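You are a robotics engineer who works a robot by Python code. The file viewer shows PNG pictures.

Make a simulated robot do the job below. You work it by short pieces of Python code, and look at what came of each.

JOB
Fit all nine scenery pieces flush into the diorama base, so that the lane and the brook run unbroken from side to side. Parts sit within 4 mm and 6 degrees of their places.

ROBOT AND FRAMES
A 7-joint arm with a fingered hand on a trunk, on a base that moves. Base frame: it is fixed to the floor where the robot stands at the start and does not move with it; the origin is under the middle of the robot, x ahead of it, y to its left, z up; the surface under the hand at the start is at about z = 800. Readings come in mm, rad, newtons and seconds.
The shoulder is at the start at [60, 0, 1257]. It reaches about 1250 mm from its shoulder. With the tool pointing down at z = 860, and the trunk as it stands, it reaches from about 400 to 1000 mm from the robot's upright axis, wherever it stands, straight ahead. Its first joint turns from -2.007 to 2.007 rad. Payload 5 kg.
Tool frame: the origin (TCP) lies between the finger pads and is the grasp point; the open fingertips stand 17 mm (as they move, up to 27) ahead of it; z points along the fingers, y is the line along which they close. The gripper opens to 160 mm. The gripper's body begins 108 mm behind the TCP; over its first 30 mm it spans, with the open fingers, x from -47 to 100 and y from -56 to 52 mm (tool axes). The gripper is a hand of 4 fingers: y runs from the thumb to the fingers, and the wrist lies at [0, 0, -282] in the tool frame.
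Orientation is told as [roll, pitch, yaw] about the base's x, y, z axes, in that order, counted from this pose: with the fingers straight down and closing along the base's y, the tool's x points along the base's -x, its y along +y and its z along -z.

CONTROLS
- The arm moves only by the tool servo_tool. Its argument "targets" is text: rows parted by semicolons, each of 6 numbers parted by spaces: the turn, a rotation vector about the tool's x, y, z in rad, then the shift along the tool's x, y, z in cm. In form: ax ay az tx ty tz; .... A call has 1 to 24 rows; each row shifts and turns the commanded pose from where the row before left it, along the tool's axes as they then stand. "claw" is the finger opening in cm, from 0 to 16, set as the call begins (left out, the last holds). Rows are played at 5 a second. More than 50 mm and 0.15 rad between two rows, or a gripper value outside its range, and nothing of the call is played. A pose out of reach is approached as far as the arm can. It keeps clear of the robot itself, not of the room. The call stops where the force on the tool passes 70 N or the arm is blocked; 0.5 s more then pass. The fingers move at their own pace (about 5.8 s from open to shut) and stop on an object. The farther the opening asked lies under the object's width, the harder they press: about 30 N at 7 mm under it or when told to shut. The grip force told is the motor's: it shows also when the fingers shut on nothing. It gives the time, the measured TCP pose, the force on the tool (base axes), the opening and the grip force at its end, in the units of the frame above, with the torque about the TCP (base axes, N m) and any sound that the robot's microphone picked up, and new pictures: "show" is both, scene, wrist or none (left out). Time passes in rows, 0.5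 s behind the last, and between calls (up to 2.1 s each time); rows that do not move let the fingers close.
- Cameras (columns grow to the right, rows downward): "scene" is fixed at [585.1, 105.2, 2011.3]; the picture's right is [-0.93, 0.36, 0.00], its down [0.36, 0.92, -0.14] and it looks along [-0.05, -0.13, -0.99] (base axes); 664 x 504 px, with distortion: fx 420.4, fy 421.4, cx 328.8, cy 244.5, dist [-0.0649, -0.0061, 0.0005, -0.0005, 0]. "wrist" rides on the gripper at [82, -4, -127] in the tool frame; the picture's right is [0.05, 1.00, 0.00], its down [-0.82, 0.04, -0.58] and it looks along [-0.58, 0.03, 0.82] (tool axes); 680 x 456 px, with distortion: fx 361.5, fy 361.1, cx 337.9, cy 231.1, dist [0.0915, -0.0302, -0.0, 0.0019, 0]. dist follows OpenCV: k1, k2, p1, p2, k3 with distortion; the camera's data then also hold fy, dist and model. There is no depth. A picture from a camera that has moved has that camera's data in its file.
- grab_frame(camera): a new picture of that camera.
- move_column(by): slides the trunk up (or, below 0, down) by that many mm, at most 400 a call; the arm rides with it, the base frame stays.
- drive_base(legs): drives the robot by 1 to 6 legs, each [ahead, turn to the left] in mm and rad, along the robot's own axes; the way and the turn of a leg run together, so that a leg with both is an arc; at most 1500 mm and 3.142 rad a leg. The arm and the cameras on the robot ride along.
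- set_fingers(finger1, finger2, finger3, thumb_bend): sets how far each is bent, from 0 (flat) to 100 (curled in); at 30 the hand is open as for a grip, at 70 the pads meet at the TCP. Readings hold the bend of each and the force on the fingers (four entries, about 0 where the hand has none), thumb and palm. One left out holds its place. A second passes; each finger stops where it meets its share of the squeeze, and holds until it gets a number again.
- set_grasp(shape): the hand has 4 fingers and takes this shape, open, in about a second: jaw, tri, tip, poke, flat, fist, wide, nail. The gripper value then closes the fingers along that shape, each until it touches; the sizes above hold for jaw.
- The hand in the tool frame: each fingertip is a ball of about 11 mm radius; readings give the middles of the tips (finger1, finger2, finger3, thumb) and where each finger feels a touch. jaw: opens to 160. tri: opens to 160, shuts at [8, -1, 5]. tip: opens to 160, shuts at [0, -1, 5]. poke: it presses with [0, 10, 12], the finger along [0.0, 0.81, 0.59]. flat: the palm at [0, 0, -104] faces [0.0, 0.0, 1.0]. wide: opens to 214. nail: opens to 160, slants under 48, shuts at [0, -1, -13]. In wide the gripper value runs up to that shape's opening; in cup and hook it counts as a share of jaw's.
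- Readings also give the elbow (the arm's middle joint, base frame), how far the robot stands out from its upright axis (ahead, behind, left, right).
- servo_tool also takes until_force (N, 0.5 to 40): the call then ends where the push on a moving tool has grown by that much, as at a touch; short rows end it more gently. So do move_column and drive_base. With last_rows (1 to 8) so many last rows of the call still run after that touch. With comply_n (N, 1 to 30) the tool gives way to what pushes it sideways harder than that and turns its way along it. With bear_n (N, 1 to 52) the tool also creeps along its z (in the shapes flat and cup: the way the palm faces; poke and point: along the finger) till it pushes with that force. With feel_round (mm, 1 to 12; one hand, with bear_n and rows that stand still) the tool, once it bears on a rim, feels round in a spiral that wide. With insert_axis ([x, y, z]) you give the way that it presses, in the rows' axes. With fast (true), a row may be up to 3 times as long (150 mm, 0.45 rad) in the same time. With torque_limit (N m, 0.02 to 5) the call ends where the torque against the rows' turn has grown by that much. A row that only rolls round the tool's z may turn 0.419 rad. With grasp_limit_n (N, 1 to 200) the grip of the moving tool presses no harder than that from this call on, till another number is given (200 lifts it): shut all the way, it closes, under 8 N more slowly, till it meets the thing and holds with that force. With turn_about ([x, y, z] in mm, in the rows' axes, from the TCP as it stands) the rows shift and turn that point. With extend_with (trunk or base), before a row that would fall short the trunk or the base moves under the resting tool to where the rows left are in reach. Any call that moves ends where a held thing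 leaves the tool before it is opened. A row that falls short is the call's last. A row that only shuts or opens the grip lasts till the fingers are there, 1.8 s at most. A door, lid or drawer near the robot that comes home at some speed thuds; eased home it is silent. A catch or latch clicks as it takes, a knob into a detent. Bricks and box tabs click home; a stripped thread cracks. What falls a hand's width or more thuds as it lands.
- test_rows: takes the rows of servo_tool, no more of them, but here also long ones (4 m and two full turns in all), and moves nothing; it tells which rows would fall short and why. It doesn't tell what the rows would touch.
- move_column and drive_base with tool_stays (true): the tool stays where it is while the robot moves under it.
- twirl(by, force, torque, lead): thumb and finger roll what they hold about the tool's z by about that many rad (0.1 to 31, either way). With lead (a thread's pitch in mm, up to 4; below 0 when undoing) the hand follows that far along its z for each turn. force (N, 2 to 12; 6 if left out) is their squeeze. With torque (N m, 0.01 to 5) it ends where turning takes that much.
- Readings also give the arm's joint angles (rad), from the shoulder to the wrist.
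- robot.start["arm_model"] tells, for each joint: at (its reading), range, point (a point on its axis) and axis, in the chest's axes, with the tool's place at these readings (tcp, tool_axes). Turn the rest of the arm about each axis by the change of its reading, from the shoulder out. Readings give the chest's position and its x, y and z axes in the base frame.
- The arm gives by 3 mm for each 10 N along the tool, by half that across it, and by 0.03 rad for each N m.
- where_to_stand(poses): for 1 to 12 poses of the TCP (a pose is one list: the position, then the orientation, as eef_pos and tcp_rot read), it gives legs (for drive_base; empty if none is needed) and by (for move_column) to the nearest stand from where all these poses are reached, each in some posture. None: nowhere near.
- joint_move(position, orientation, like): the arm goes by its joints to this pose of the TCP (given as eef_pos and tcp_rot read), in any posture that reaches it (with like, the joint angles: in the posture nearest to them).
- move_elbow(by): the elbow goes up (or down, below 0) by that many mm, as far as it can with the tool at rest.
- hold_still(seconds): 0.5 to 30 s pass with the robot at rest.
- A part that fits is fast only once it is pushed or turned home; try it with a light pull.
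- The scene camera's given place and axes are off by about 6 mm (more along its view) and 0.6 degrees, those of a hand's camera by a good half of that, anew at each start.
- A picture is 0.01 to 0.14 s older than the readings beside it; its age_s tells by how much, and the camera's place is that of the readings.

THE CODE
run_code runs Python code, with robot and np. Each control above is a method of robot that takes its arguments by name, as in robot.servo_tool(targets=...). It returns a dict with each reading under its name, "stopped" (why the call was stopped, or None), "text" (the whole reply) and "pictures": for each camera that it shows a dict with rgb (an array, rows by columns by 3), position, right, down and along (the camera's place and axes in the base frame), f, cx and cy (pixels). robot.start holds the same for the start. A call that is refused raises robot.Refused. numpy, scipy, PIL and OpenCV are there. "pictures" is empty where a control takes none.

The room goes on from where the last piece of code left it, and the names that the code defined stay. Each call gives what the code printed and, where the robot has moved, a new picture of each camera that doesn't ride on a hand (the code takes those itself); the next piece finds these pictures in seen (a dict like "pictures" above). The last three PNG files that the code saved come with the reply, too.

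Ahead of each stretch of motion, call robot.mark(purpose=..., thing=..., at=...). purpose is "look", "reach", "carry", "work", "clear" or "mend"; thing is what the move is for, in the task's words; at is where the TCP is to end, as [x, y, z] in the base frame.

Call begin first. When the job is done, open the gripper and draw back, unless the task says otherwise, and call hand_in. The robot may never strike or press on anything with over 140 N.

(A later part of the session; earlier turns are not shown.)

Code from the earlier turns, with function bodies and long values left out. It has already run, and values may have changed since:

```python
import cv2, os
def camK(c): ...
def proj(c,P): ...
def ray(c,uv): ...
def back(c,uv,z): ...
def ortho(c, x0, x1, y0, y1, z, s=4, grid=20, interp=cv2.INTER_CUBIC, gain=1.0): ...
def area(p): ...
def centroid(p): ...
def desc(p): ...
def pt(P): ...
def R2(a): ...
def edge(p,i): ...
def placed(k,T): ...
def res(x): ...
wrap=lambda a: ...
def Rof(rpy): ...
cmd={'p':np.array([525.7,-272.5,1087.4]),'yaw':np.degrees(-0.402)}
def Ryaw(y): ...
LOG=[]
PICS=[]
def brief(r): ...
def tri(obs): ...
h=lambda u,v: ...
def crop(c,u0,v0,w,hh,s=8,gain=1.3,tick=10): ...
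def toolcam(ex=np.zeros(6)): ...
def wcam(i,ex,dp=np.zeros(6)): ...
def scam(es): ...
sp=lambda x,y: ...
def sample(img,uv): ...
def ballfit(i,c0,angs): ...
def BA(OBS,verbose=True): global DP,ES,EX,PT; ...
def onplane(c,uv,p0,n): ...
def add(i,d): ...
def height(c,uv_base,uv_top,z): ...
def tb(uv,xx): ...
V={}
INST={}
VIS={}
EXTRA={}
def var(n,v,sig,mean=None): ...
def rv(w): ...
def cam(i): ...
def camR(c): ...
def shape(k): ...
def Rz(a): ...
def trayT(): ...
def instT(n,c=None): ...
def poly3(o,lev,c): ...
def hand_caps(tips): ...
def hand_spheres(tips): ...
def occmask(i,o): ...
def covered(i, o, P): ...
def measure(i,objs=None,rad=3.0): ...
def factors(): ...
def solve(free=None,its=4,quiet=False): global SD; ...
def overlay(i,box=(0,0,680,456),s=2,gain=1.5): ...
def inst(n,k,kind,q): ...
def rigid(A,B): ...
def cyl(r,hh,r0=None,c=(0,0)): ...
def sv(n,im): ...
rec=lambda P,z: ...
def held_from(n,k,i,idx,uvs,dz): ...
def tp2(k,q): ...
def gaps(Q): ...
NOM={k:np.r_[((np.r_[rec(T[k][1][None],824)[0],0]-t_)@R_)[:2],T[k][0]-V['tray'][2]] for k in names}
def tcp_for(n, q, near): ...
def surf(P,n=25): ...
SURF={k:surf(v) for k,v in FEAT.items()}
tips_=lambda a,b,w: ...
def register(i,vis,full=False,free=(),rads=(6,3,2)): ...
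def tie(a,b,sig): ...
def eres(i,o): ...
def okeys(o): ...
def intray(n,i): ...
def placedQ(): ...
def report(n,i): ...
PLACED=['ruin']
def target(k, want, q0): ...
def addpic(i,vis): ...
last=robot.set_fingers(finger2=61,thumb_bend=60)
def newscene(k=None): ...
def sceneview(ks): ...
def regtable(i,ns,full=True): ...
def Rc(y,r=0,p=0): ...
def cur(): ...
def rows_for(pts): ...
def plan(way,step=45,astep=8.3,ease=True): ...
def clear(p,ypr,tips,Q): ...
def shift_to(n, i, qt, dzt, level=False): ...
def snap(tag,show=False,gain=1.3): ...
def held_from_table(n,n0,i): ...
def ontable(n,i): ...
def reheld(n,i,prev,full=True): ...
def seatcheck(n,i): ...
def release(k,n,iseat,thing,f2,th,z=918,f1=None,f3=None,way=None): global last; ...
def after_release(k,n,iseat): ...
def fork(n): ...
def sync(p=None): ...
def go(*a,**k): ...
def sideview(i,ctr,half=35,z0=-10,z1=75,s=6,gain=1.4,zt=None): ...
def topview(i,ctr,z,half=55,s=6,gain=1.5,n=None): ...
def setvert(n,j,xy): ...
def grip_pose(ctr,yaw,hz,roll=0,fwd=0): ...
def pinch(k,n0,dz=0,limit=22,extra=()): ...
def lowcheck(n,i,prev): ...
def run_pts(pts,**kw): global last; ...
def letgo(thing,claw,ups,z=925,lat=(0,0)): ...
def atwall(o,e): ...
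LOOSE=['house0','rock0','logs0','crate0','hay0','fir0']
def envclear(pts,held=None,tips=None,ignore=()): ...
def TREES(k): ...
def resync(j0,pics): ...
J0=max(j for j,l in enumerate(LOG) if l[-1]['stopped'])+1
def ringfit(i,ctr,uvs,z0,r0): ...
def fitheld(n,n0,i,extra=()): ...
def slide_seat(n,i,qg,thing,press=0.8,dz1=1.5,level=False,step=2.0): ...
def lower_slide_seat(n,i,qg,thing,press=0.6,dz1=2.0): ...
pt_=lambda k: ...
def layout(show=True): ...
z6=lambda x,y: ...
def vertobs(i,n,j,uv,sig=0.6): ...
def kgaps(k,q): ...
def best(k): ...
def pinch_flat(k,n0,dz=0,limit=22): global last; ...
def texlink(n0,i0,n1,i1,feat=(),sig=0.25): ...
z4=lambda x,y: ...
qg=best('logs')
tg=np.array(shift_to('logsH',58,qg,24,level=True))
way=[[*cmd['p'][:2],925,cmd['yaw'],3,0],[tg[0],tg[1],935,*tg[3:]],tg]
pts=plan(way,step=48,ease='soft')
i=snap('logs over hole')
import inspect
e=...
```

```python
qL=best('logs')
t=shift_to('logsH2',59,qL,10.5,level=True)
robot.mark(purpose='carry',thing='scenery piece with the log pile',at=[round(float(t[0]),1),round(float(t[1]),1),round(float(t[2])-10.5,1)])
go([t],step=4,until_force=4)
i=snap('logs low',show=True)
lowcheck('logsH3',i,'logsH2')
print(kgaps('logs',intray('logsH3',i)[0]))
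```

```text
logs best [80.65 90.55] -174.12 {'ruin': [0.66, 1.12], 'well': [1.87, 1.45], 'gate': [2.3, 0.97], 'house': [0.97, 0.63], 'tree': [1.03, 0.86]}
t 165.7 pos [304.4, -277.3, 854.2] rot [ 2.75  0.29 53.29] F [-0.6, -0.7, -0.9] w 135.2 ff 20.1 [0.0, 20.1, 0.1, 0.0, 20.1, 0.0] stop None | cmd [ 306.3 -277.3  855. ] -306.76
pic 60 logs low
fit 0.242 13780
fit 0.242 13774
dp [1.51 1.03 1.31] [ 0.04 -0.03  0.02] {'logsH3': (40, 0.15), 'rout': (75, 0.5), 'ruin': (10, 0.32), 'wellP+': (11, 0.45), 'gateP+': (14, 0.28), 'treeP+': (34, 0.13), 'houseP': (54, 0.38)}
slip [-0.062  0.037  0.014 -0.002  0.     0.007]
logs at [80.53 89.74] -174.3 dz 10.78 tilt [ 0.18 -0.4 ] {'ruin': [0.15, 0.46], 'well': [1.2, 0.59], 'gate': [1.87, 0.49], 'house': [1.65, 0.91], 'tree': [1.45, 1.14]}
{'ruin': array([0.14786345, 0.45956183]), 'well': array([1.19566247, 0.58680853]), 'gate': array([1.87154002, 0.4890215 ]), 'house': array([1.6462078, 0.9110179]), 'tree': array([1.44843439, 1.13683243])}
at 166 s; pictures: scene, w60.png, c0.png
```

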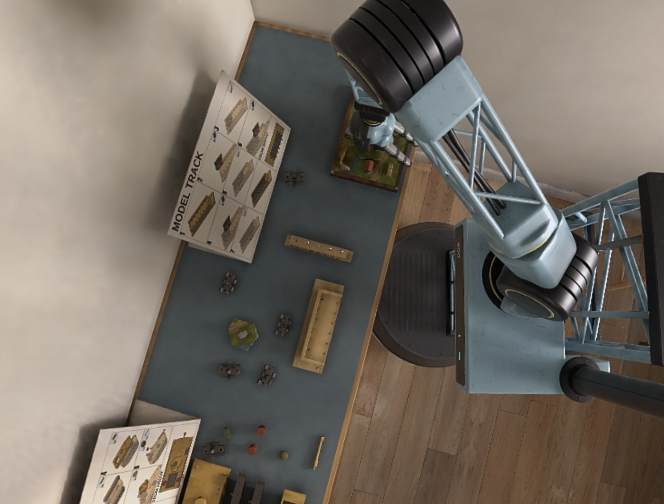

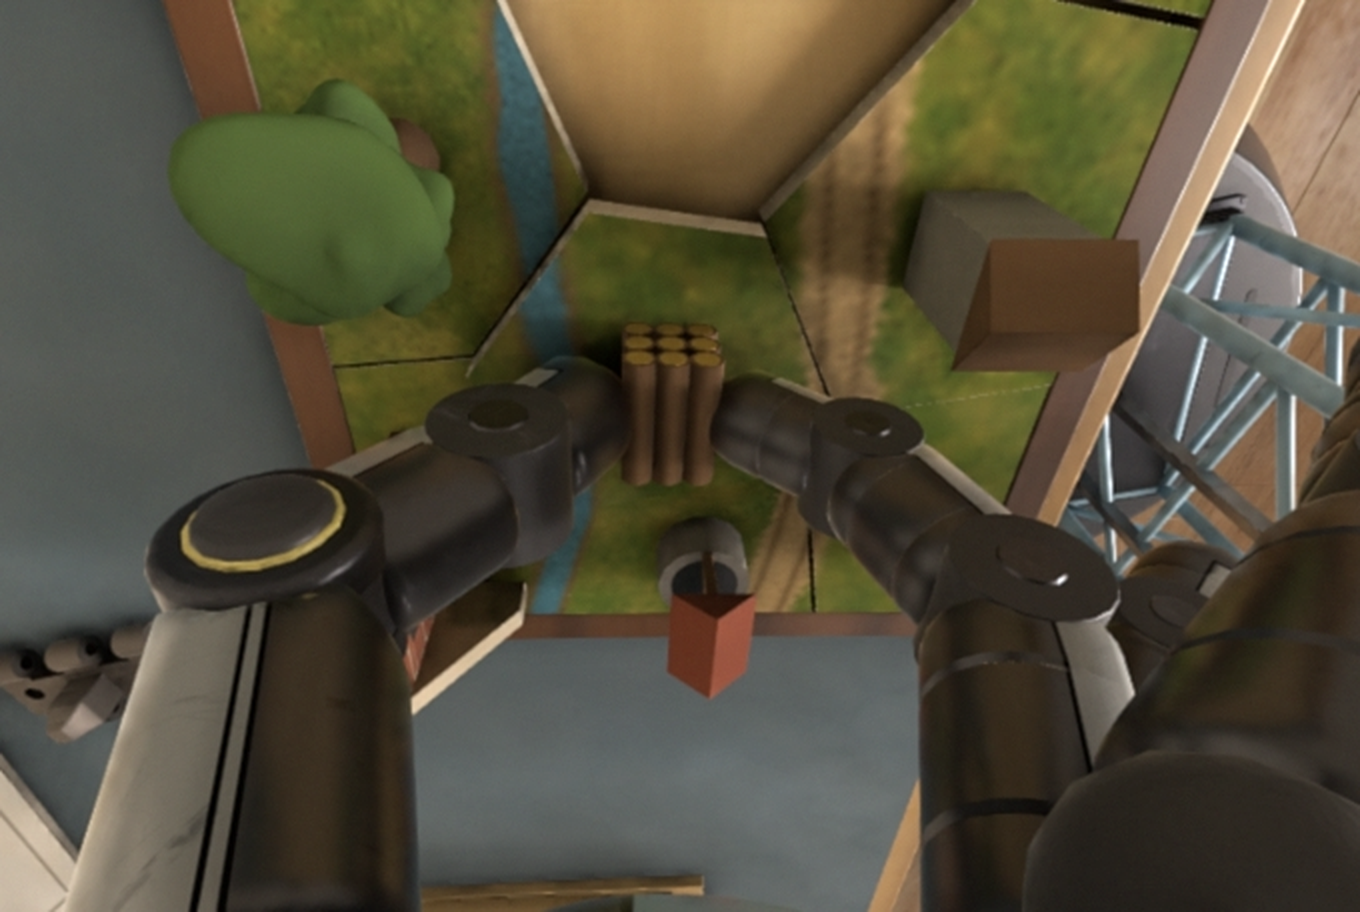

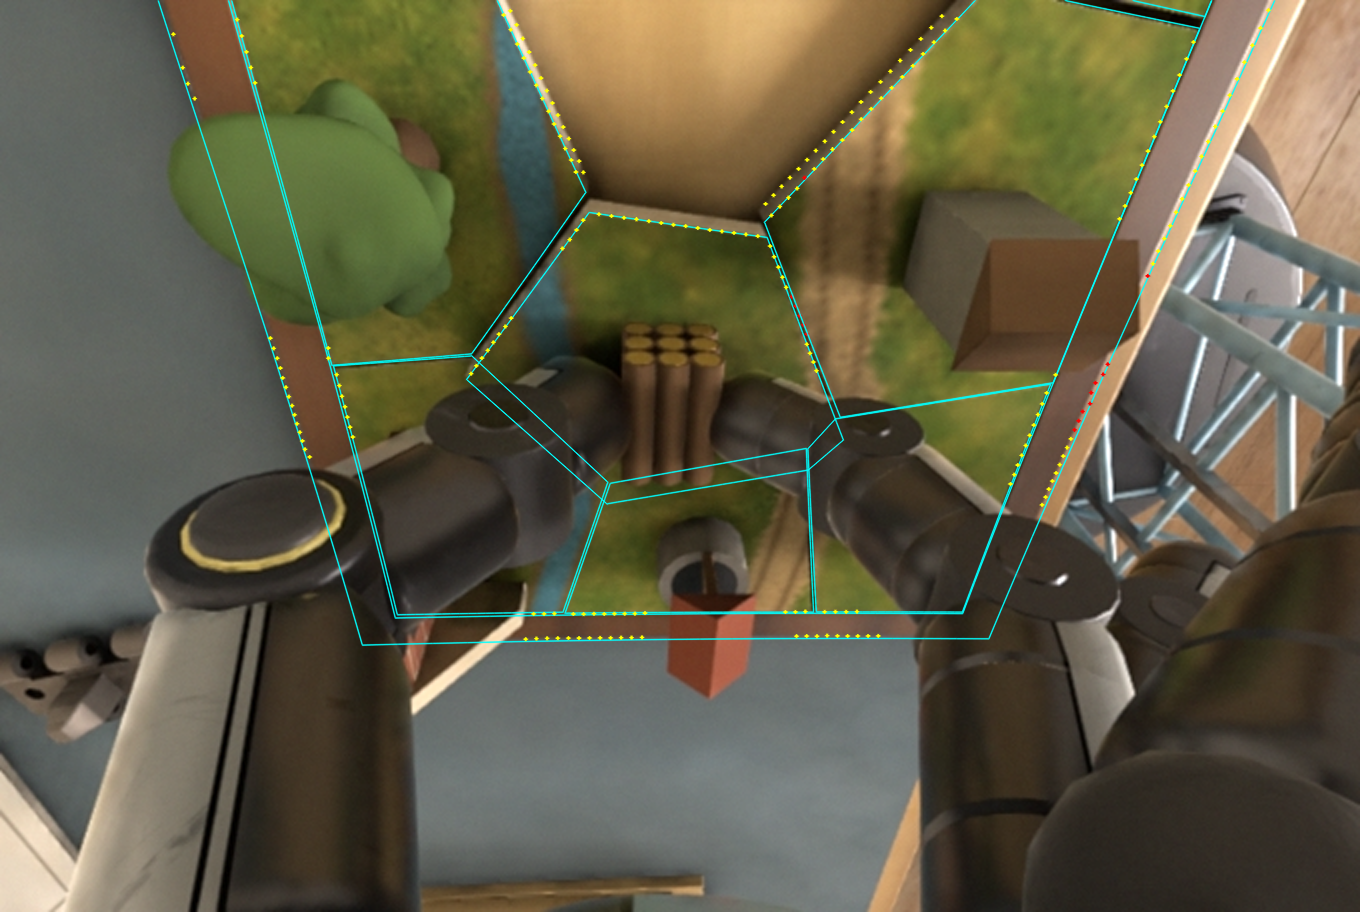

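```python
qg=np.array([80.65,90.4,qL[2]])
t1=np.array(shift_to('logsH3',60,qg,9.8)); t2=np.array(shift_to('logsH3',60,qg,-0.8))
print(t1.round(2),t2.round(2))
robot.mark(purpose='work',thing='scenery piece with the log pile',at=[round(float(x),1) for x in t2[:3]])
pts=[t1]+[t1+(t2-t1)*f for f in (0.06,0.16,0.32,0.52,0.72,0.88,1,1)]
r=run_pts(np.array(pts),until_force=3)
if r['stopped']: sync()
R,_=trayT(); print('force in tray axes',(np.array(last.get('mean force',last['force']))@R).round(1),(np.array(last['ft_torque'])@R).round(2))
j=snap('logs seated',show=True); seatcheck('logsH3',j)
```

```text
[ 305.81 -277.78  854.   -306.58    2.84    0.  ] [ 305.81 -277.78  843.4  -306.58    2.84    0.  ]
t 168.1 pos [305.3, -277.4, 845.7] rot [ 3.04  0.23 53.4 ] F [0.6, 0.2, 0.4] w 135.2 ff 20.4 [0.0, 20.4, 0.0, 0.0, 20.3, 0.0] stop stopped in row 9: the force on the tool changed by as much as was asked; the commanded pose now lies on the row's line, as far along as the tool got | cmd [ 305.8 -277.8  843.4] -306.58
clock: 168.1
eef_pos: [305.3, -277.4, 845.7]
tcp_rot: [0.053, 0.004, 0.932]
force: [0.6, 0.2, 0.4]
ft_torque: [0.04, 0.01, 0.0]
grip_width: 135.2
finger_force: 20.4
shape: fingers
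bend: [0.0, 67.0, 6.0, 66.0]
finger forces: [0.0, 20.4, 0.0, 0.0, 20.3, 0.0]
fingertips: [[30.1, 125.5, -16.4], [-0.1, 18.0, 6.0], [-30.0, 117.9, -8.3], [0.5, -19.2, 3.0]]
touch: [-, [0.3, 11.2, 4.8], -, [0.1, -9.6, 4.3]]
joint angles: [0.581, 0.843, -0.382, 2.204, 0.974, 0.304, 1.574]
elbow: [401.1, -146.6, 1559.2]
joints allow a turn about the tool's z of: [1.745, -6.283]
trunk travel left (down, up): [-613.0, 377.0]
robot x, y, heading: [142.7, 216.5, -0.399]
stands out: [472.0, 310.0, 350.0, 500.0]
chest position: [140.6, 216.8, 1257.4]
chest axes: [[0.9203, -0.3913, -0.0001], [0.3913, 0.9203, 0.0001], [0.0, -0.0001, 1.0]]
stopped in row 9: the force on the tool changed by as much as was asked; the commanded pose now lies on the row's line, as far along as the tool got
force in tray axes [-0.4 -0.5  0.4] [-0.03 -0.03  0.  ]
pic 61 logs seated
dp [-0.12  0.12 -0.75] [-0.02 -0.02 -0.04] {'rout': (73, 0.16), 'ruin': (8, 0.54), 'wellP+': (11, 0.42), 'gateP+': (14, 0.48), 'treeP+': (35, 0.11), 'houseP': (52, 0.5)}
logs at [80.62 90.99] -174.25 dz 0.22 tilt [-0.07 -0.39] {'ruin': [1.01, 1.36], 'well': [2.38, 1.82], 'gate': [2.59, 1.21], 'house': [0.97, 0.29], 'tree': [0.75, 0.48]}
at 168 s; pictures: scene, w61.png
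```

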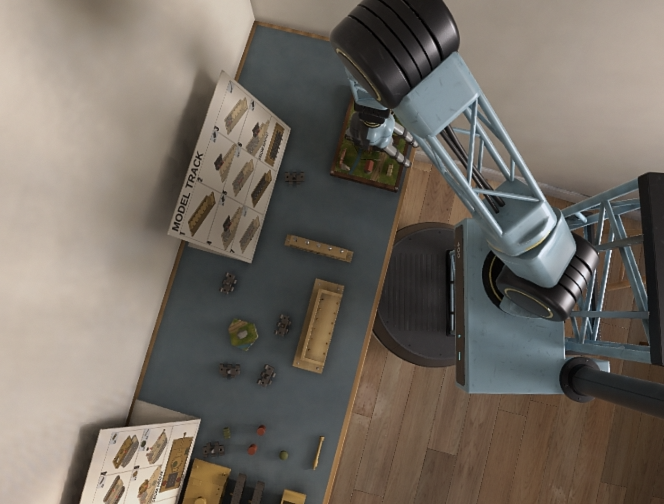

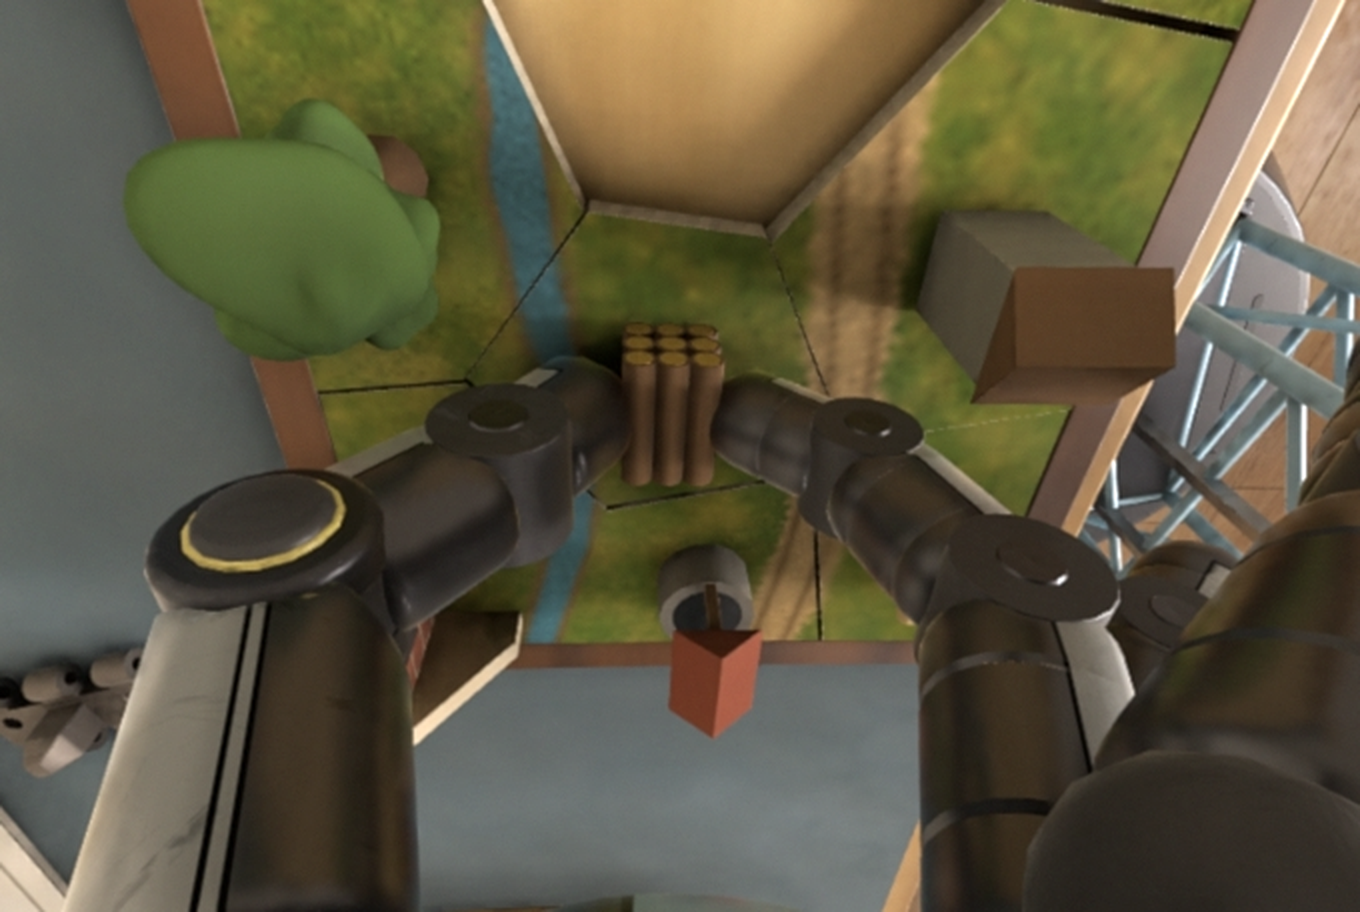

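```python
print(cur(), J0 if 'J0' in globals() else None)
inst('logsT','logs','placed',intray('logsH3',61)[0]); PLACED.append('logsT')
qR=best('rock'); PLACED.remove('logsT')
print(NOM['logs'],NOM['rock'])
```

```text
[ 305.3        -277.4         845.7        -306.60033349    3.03667631    0.22918312] 18
rock best [ 88.32 165.88] -275.16 {'logs': [0.62, 0.54], 'house': [2.14, 1.73], 'crate': [1.08, 0.78], 'hay': [0.77, 0.83], 'fir': [1.05, 0.78], 'tree': [1.62, 1.39]}
[80.63931059 90.33413224 -3.03448921] [ 87.96500568 165.44283621  -4.7991921 ]
(pts)
at 168 s; pictures: none, as the robot has not moved
```

```python
cmd['p']=np.array([305.8,-277.8,844.4]); cmd['yaw'],cmd['roll'],cmd['pitch']=-306.58,2.84,0.0
PICS[61]['cmd6']=cur(); PICS[61]['cmd']=(cur()[:3],cur()[3])
J0=len(LOG)
R,_=trayT()
t=cur(); t[:3]+=R@np.array([0.05,-0.8,0])
t2=t.copy(); t2[2]-=0.9
robot.mark(purpose='work',thing='scenery piece with the log pile',at=[round(float(x),1) for x in t2[:3]])
run_pts([t,(t+t2)/2,t2,t2,t2])
print('force in tray axes',(np.array(last.get('mean force',last['force']))@R).round(1),(np.array(last['ft_torque'])@R).round(2))
j=snap('logs pressed',show=True); seatcheck('logsH3',j)
```

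```text
t 169.2 pos [305.3, -277.2, 843.8] rot [ 3.04  0.23 53.4 ] F [-0.6, -0.1, 0.7] w 135.2 ff 19.9 [0.1, 20.3, 0.1, 0.1, 20.4, 0.1] stop None | cmd [ 306.2 -277.1  843.5] -306.58
force in tray axes [0.  0.6 0.5] [-0.01 -0.02  0.  ]
pic 62 logs pressed
dp [0.25 0.72 1.02] [-0.    0.   -0.04] {'rout': (72, 0.17), 'ruin': (9, 0.63), 'wellP+': (11, 0.25), 'gateP+': (14, 0.39), 'treeP+': (35, 0.13), 'houseP': (54, 0.46)}
logs at [80.81 90.12] -174.25 dz 0.09 tilt [-0.1  -0.39] {'ruin': [0.58, 0.93], 'well': [1.49, 0.93], 'gate': [1.9, 0.53], 'house': [1.2, 0.51], 'tree': [1.42, 1.15]}
at 169 s; pictures: scene, w62.png
```

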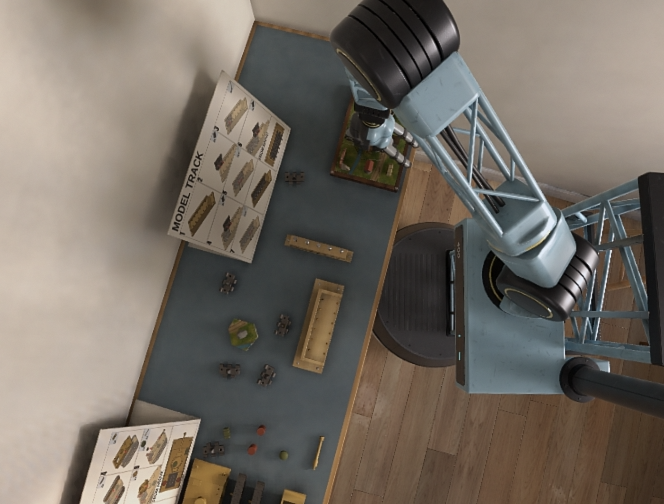

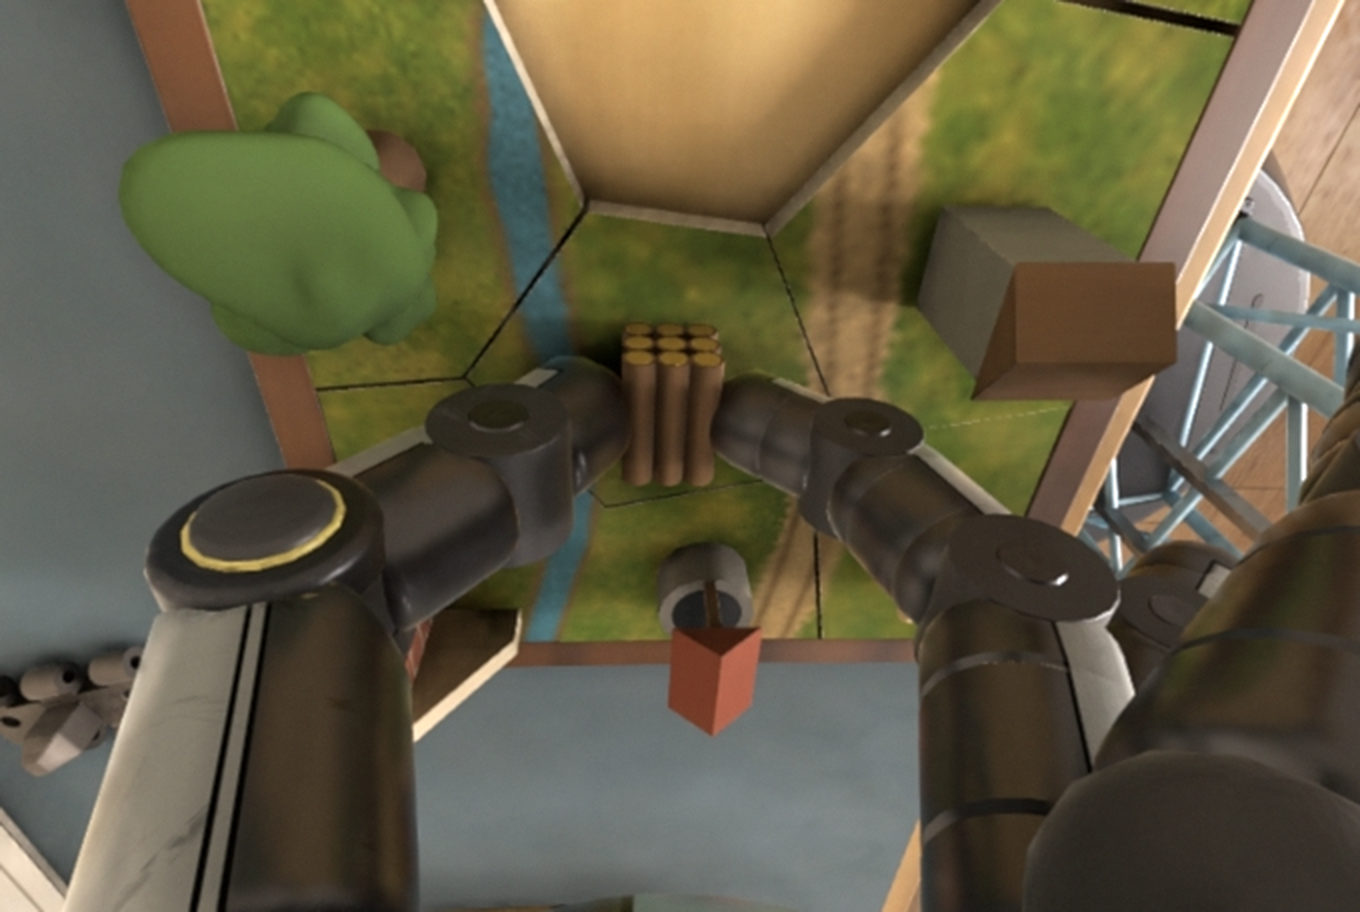

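```python
letgo('scenery piece with the log pile',3.4,[0.5,1,1.6,2.3,3.5],z=930)
print(last['fingertips'],last['shape'] if 'shape' in last else None)
i=after_release('logs','logsH3',62)
qR=best('rock')
```

```text
t 172.9 pos [305.2, -276.1, 930.7] rot [ 2.92  0.23 53.29] F [0.0, 0.2, 0.8] w 35.4 ff 0.1 [0.0, 0.0, 0.0, 0.1, 0.0, 0.0] stop None | cmd [ 306.2 -277.1  930. ] -306.58
[[30.0, 124.9, -16.3], [0.9, 27.4, 5.6], [-30.6, 124.6, -14.8], [0.1, -28.2, 3.6]] tip
pic 63 logs placed
fit 0.241 14330
fit 0.241 14330
dp [ 1.09 -0.67  0.55] [-0.02 -0.02  0.  ] {'rout': (77, 0.19), 'ruin': (10, 0.23), 'wellP+': (6, 0.17), 'gateP+': (11, 0.15), 'treeP+': (13, 0.32), 'houseP': (39, 0.18), 'logsP': (12, 0.11)}
logs at [80.78 89.9 ] -174.96 dz -0.0 tilt [0. 0.] {'ruin': [0.83, 0.55], 'well': [1.6, 0.32], 'gate': [1.76, 0.27], 'house': [1.85, 0.39], 'tree': [1.76, 0.89]}
rock best [ 88.31 165.39] -275.18 {'logs': [1.38, 0.84], 'house': [1.83, 1.31], 'crate': [1.34, 1.03], 'hay': [1.2, 1.25], 'fir': [1.38, 1.11], 'tree': [1.46, 1.23]}
at 173 s; pictures: scene, c0.png
```

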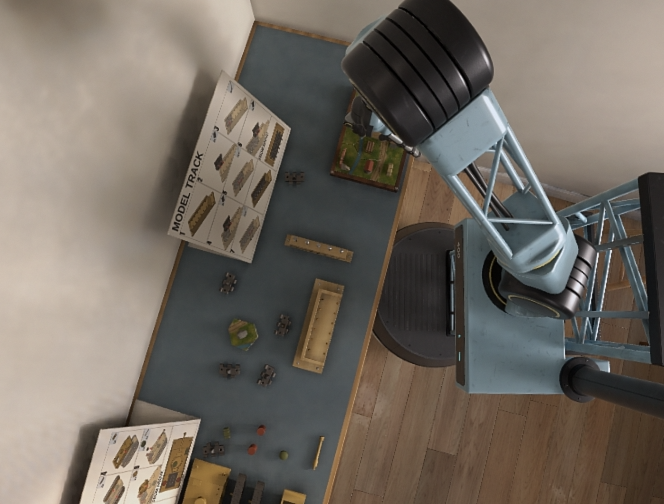

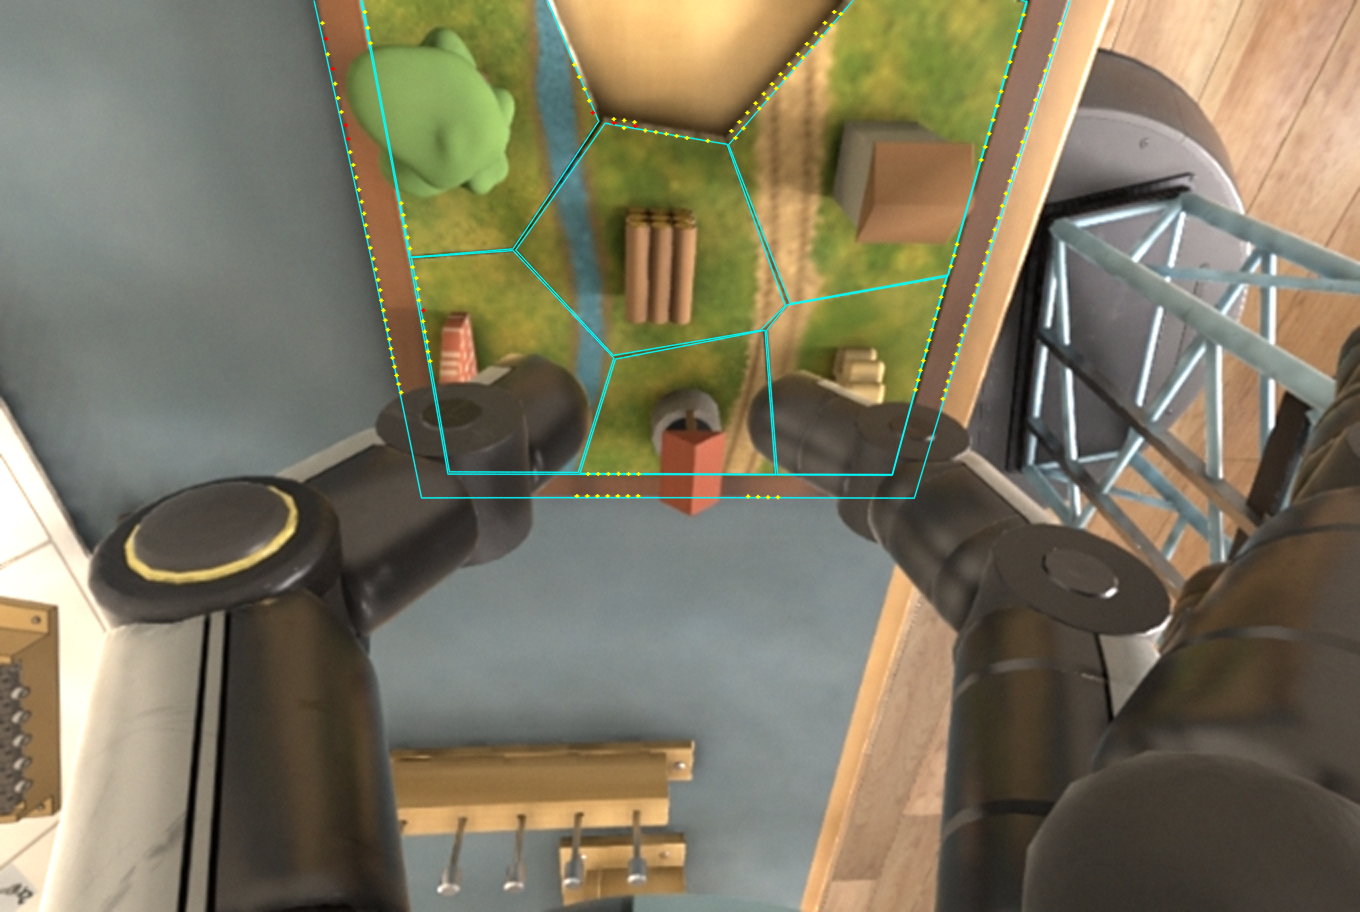

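```python
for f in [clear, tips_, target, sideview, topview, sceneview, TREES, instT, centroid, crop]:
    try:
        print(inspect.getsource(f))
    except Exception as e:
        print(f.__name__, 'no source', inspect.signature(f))
print(V[('pose','rock0')], np.degrees(qR[2]-V[('pose','rock0')][2]))
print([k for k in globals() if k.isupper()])
print([ (i,PICS[i].get('tag')) for i in VIS if 'rock0' in VIS[i]])
sv('c0',sceneview(LOOSE))
```

```text
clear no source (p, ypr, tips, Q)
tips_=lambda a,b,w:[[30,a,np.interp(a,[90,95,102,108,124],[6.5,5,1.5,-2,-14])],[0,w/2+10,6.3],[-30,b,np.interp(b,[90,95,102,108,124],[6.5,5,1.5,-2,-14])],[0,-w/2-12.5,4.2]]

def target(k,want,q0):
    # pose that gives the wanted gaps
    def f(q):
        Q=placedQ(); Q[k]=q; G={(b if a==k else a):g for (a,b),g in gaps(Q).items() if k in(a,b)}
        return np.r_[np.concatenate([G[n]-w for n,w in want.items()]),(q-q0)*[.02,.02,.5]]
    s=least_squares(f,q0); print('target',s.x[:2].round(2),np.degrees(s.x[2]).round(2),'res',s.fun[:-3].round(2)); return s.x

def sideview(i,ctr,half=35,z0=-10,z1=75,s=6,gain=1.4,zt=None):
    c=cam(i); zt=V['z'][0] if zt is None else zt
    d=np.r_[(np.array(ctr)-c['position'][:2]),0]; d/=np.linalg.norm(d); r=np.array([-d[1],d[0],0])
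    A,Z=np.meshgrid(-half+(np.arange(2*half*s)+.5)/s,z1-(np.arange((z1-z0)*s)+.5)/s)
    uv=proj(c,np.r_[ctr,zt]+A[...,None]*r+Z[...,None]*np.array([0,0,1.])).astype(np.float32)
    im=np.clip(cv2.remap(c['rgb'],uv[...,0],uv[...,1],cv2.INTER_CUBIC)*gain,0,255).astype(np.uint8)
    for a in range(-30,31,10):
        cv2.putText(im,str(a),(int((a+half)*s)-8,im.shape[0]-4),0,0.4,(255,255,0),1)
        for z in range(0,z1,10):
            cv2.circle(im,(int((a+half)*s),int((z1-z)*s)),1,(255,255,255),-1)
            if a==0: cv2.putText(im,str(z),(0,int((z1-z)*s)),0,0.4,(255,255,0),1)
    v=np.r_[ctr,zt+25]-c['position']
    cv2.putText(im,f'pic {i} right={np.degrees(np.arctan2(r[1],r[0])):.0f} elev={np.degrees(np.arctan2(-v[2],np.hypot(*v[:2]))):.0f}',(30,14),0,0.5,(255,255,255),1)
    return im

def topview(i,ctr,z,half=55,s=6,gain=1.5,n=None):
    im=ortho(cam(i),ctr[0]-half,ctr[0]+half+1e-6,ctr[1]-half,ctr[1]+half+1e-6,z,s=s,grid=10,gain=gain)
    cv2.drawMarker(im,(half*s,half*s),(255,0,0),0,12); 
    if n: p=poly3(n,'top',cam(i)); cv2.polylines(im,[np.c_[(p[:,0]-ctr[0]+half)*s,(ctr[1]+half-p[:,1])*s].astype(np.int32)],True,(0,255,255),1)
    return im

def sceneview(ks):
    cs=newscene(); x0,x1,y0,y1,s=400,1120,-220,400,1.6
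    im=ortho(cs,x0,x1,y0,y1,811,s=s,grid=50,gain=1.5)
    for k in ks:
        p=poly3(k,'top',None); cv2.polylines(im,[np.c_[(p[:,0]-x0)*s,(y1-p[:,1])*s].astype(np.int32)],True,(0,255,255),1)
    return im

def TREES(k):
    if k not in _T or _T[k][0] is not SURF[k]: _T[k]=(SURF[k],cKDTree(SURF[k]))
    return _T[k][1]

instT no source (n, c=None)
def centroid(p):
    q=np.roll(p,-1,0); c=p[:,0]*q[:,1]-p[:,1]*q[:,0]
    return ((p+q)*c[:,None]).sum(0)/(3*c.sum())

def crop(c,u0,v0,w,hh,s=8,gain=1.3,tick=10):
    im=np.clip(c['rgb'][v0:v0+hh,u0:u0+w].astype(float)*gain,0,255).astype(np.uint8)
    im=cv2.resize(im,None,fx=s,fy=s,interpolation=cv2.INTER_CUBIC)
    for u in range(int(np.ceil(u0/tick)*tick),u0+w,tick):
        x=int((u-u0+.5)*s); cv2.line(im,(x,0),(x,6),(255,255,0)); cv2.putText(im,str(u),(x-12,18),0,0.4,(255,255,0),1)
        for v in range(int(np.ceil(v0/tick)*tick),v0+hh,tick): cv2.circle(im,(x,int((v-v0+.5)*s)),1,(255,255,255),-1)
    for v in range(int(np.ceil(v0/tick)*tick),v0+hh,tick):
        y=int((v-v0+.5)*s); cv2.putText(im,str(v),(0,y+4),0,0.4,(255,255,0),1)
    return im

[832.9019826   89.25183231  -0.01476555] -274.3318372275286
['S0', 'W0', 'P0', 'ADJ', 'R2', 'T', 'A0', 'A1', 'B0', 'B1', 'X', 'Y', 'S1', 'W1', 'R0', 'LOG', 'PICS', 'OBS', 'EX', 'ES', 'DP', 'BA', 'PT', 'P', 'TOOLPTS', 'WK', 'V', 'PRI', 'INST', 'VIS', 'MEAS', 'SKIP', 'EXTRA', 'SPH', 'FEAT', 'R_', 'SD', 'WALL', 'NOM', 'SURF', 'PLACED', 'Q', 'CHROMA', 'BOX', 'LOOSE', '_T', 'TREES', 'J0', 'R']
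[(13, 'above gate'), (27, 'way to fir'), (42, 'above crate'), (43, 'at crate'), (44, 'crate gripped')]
at 173 s; pictures: c0.png
```

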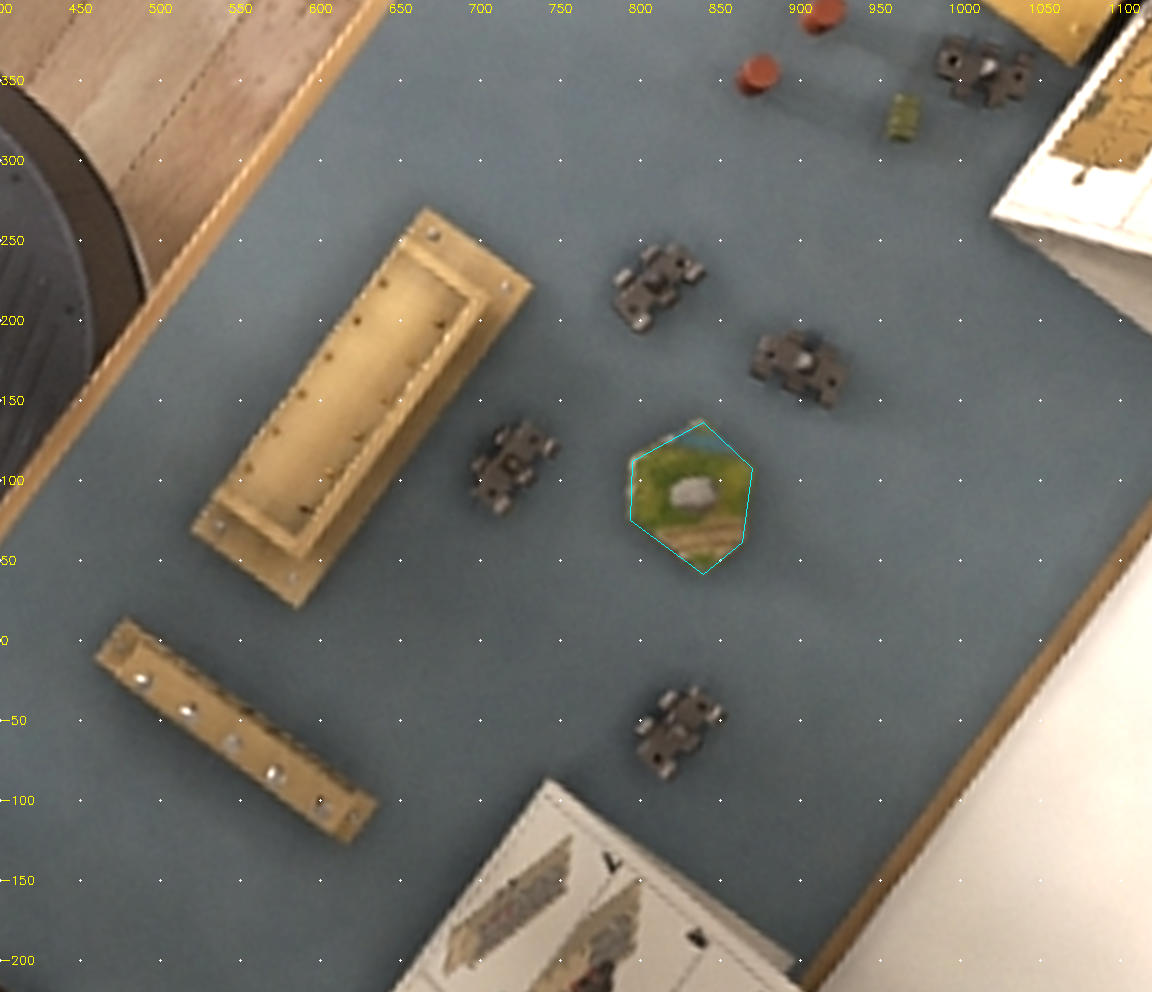

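```python
ctr=centroid(poly3('rock0','top',None)[:,:2]); print(ctr)
ims=[]
good=[]
for i in range(len(PICS)):
    c=cam(i); P_=np.r_[ctr,V['z'][0]+15]
    d=P_-c['position']
    if d@c['along']<=0: continue
    uv=proj(c,P_[None])[0]
    if 20<uv[0]<660 and 20<uv[1]<436 and d@c['along']/np.linalg.norm(d)>0.6:
        good.append((round(np.linalg.norm(d)),i,uv.round(0).tolist(),round(np.degrees(np.arctan2(d[1],d[0]))),round(np.degrees(np.arctan2(-d[2],np.hypot(*d[:2]))))))
for g in sorted(good): print(g)
sel=[g[1] for g in sorted(good)][:12]
ims=[sideview(i,ctr,half=30,z0=-15,z1=45,s=6) for i in sel]
while len(ims)%4: ims.append(np.zeros_like(ims[0]))
sv('c0',np.vstack([np.hstack(ims[k:k+4]) for k in range(0,len(ims),4)]))
```

```text
[832.96607969  89.48385533]
Traceback (most recent call last):
  File "code105", line 5, in <module>
    c=cam(i); P_=np.r_[ctr,V['z'][0]+15]
KeyError: ('dp', 4)
at 173 s; pictures: none, as the robot has not moved
```

```python
good=[]
for i in range(len(PICS)):
    if ('dp',i) not in V: continue
    c=cam(i); P_=np.r_[ctr,V['z'][0]+15]
    d=P_-c['position']
    if d@c['along']<=0: continue
    uv=proj(c,P_[None])[0]
    if 20<uv[0]<660 and 20<uv[1]<436 and d@c['along']/np.linalg.norm(d)>0.6:
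        good.append((round(np.linalg.norm(d)),i,uv.round(0).tolist(),round(np.degrees(np.arctan2(d[1],d[0]))),round(np.degrees(np.arctan2(-d[2],np.hypot(*d[:2]))))))
for g in sorted(good): print(g)
sel=[g[1] for g in sorted(good)][:12]
ims=[sideview(i,ctr,half=30,z0=-15,z1=45,s=6) for i in sel]
while len(ims)%4: ims.append(np.zeros_like(ims[0]))
sv('c0',np.vstack([np.hstack(ims[k:k+4]) for k in range(0,len(ims),4)]))
```

```text
(247, 15, [637.0, 237.0], 12, 33)
(248, 14, [639.0, 235.0], 12, 33)
(276, 27, [417.0, 167.0], -19, 62)
(289, 13, [577.0, 197.0], 7, 47)
(298, 43, [296.0, 414.0], -118, 28)
(298, 44, [296.0, 416.0], -118, 28)
(333, 42, [313.0, 334.0], -120, 39)
(669, 0, [595.0, 292.0], 47, 36)
at 173 s; pictures: c0.png
```

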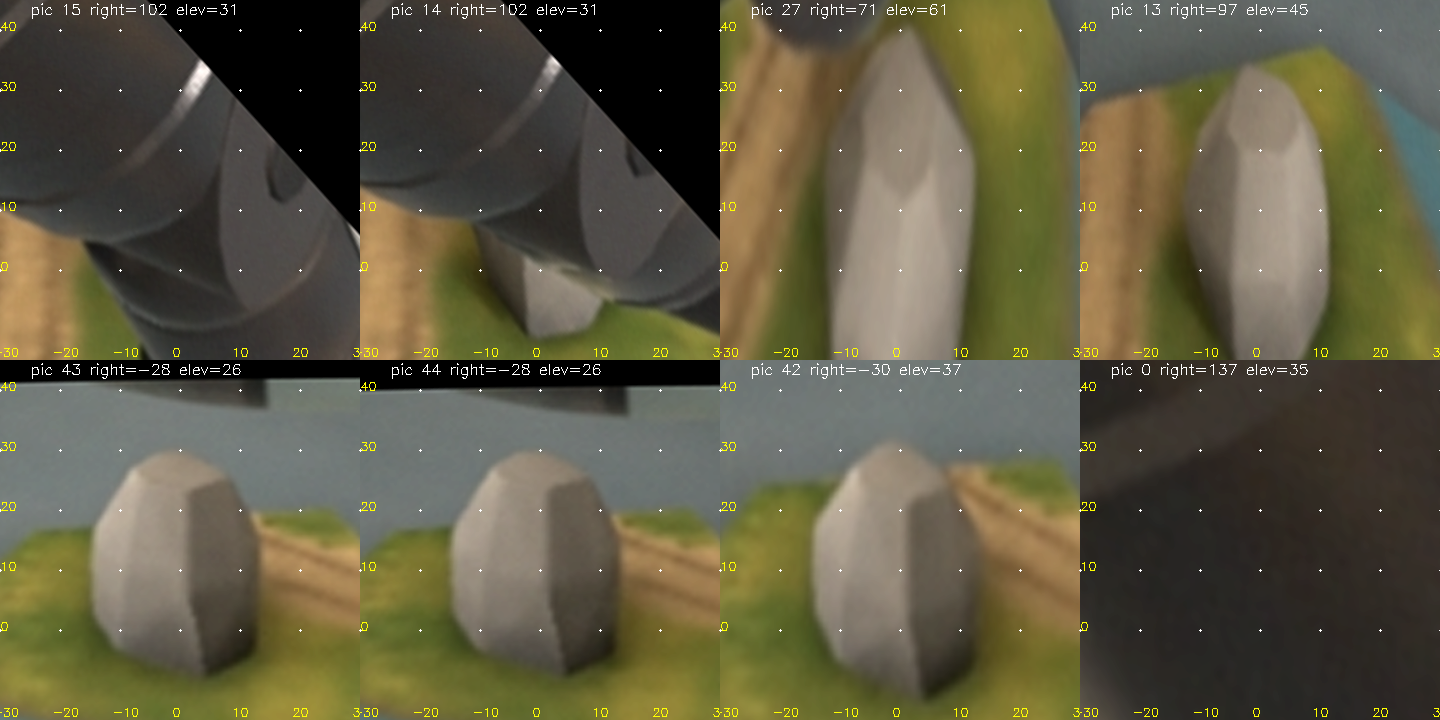

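```python
ims=[topview(i,ctr,V['z'][0]+26,half=25,s=14,gain=1.8) for i in (27,13,42,43)]
ims=[im[:700,:700] for im in ims]
sv('c0',np.vstack([np.hstack(ims[:2]),np.hstack(ims[2:])]))
Q=placedQ()
R,T0=trayT()
print(R,T0)
print(SURF['rock'].min(0),SURF['rock'].max(0))
turn=wrap(np.degrees(np.arctan2(R[1,0],R[0,0])+qR[2]-V[('pose','rock0')][2])); print('turn',turn)
pc=R@np.r_[qR[:2],0]+T0; print(pc)
for yaw in range(-350,-280,5):
    g=np.array(grip_pose(pc[:2],yaw,21,3)); g[2]=pc[2]+21
    try:
        print(yaw,round(yaw-turn),clear(g[:3],[yaw,3],tips_(124,118,20),Q))
    except Exception as e: print(e); break
```

```text
[[-0.80599563 -0.59192148  0.        ]
 [ 0.59192148 -0.80599563  0.        ]
 [ 0.          0.          1.        ]] [ 423.01790235 -251.58775075  824.69952664]
[-17. -17.   0.] [17. 17. 25.]
turn -130.6253186571038
[ 253.93812475 -332.61985444  824.69952664]
-350 -219 {'gate': [50.0, 74.0, 6.0, 129.0], 'fir': [121.0, 71.0, 122.0, 3.0], 'house': [15.0, 5.0, 26.0, 67.0]}
-345 -214 {'gate': [60.0, 76.0, 8.0, 129.0], 'fir': [120.0, 71.0, 123.0, 4.0], 'house': [18.0, 3.0, 22.0, 67.0]}
-340 -209 {'gate': [71.0, 78.0, 14.0, 128.0], 'fir': [118.0, 71.0, 125.0, 6.0], 'house': [23.0, 3.0, 18.0, 67.0]}
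-335 -204 {'fir': [116.0, 70.0, 125.0, 9.0], 'house': [28.0, 4.0, 13.0, 67.0]}
-330 -199 {'fir': [114.0, 70.0, 126.0, 13.0], 'house': [33.0, 6.0, 11.0, 67.0]}
-325 -194 {'house': [38.0, 9.0, 10.0, 66.0]}
-320 -189 {'house': [44.0, 11.0, 10.0, 66.0]}
-315 -184 {'tree': [114.0, 64.0, 97.0, 11.0], 'house': [50.0, 15.0, 12.0, 65.0]}
-310 -179 {'tree': [114.0, 65.0, 99.0, 7.0]}
-305 -174 {'tree': [113.0, 65.0, 101.0, 4.0]}
-300 -169 {'tree': [112.0, 66.0, 103.0, 1.0]}
-295 -164 {'tree': [112.0, 66.0, 105.0, -1.0]}
-290 -159 {'tree': [111.0, 66.0, 106.0, -4.0]}
-285 -154 {'tree': [110.0, 67.0, 108.0, -5.0]}
at 173 s; pictures: c0.png
```

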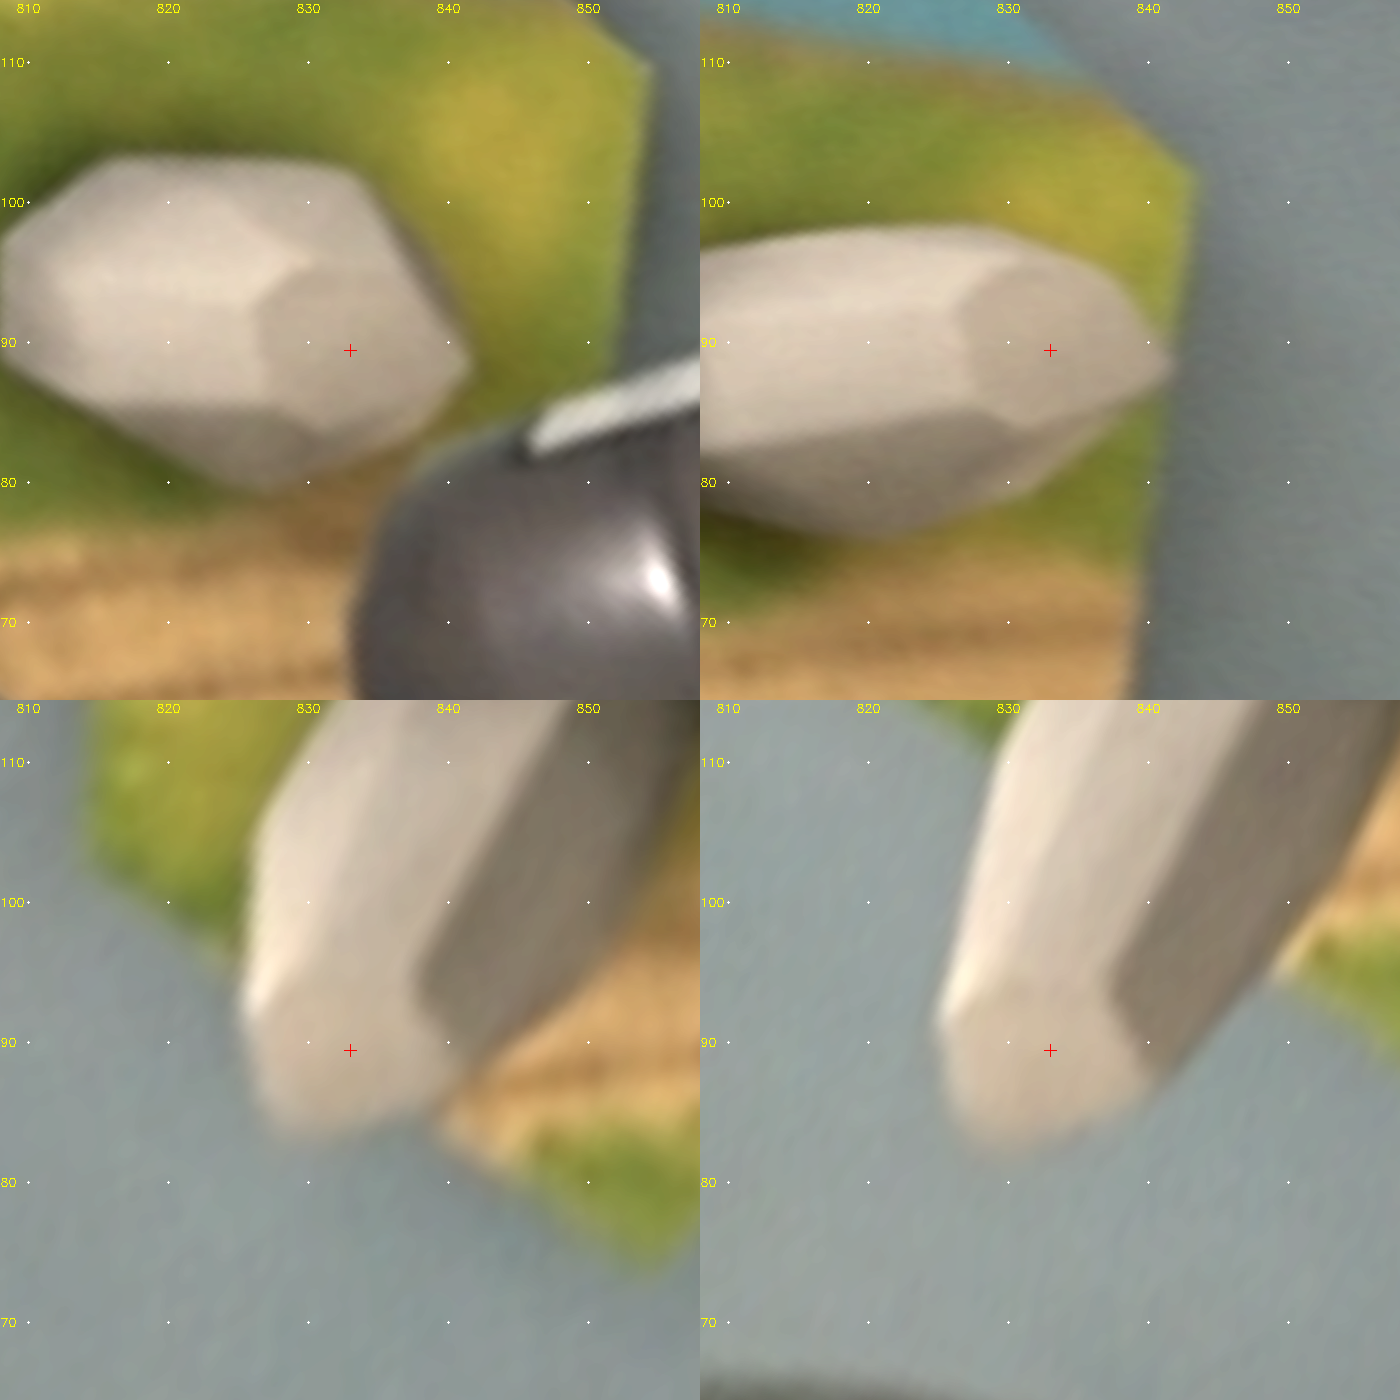

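```python
g=np.array(grip_pose(ctr+[1,0.4],-181,21,2.8)); print(g)
h=g+[0,0,42,0,0,0]
for via in ([[570,-50,938,-250,2.8,0],[770,78,925,-195,2.8,0]],[[560,-20,938,-250,2.8,0],[770,85,925,-195,2.8,0]],[[540,10,938,-250,2.8,0],[770,95,925,-195,2.8,0]]):
    pts=plan(via+[h],step=42,ease='soft'); print(len(pts),envclear(pts))
print(np.array(pts).round(0))
print(robot.test_rows(targets=rows_for(pts))['text'] if len(pts)<=24 else None)
print(envclear(np.vstack([pts,g])))
```

```text
[ 833.95463526   89.22820405  831.02142188 -181.            2.8           0.        ]
23 {'rock0': 22}
23 {'rock0': 22}
23 {'rock0': 22}
[[ 312. -270.  930. -305.    3.    0.]
 [ 322. -258.  931. -303.    3.    0.]
 [ 338. -238.  931. -299.    3.    0.]
 [ 364. -206.  932. -293.    3.    0.]
 [ 390. -175.  933. -286.    3.    0.]
 [ 415. -143.  934. -280.    3.    0.]
 [ 441. -111.  935. -274.    3.    0.]
 [ 467.  -80.  936. -268.    3.    0.]
 [ 493.  -48.  936. -261.    3.    0.]
 [ 520.  -18.  937. -255.    3.    0.]
 [ 552.    8.  937. -247.    3.    0.]
 [ 585.   26.  935. -239.    3.    0.]
 [ 619.   39.  934. -231.    3.    0.]
 [ 653.   52.  932. -223.    3.    0.]
 [ 687.   64.  930. -215.    3.    0.]
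 [ 721.   76.  927. -207.    3.    0.]
 [ 755.   87.  922. -199.    3.    0.]
 [ 788.   92.  908. -191.    3.    0.]
 [ 808.   92.  894. -187.    3.    0.]
 [ 819.   91.  885. -184.    3.    0.]
 [ 827.   90.  879. -183.    3.    0.]
 [ 831.   89.  875. -182.    3.    0.]
 [ 834.   89.  873. -181.    3.    0.]]
every row is in reach
fingertips at the last pose, as now bent (base frame): [[861.0, -35.0, 893.0], [833.0, 61.0, 866.0], [801.0, -34.0, 892.0], [834.0, 118.0, 866.0]]
{'rock0': -1}
at 173 s; pictures: scene
```

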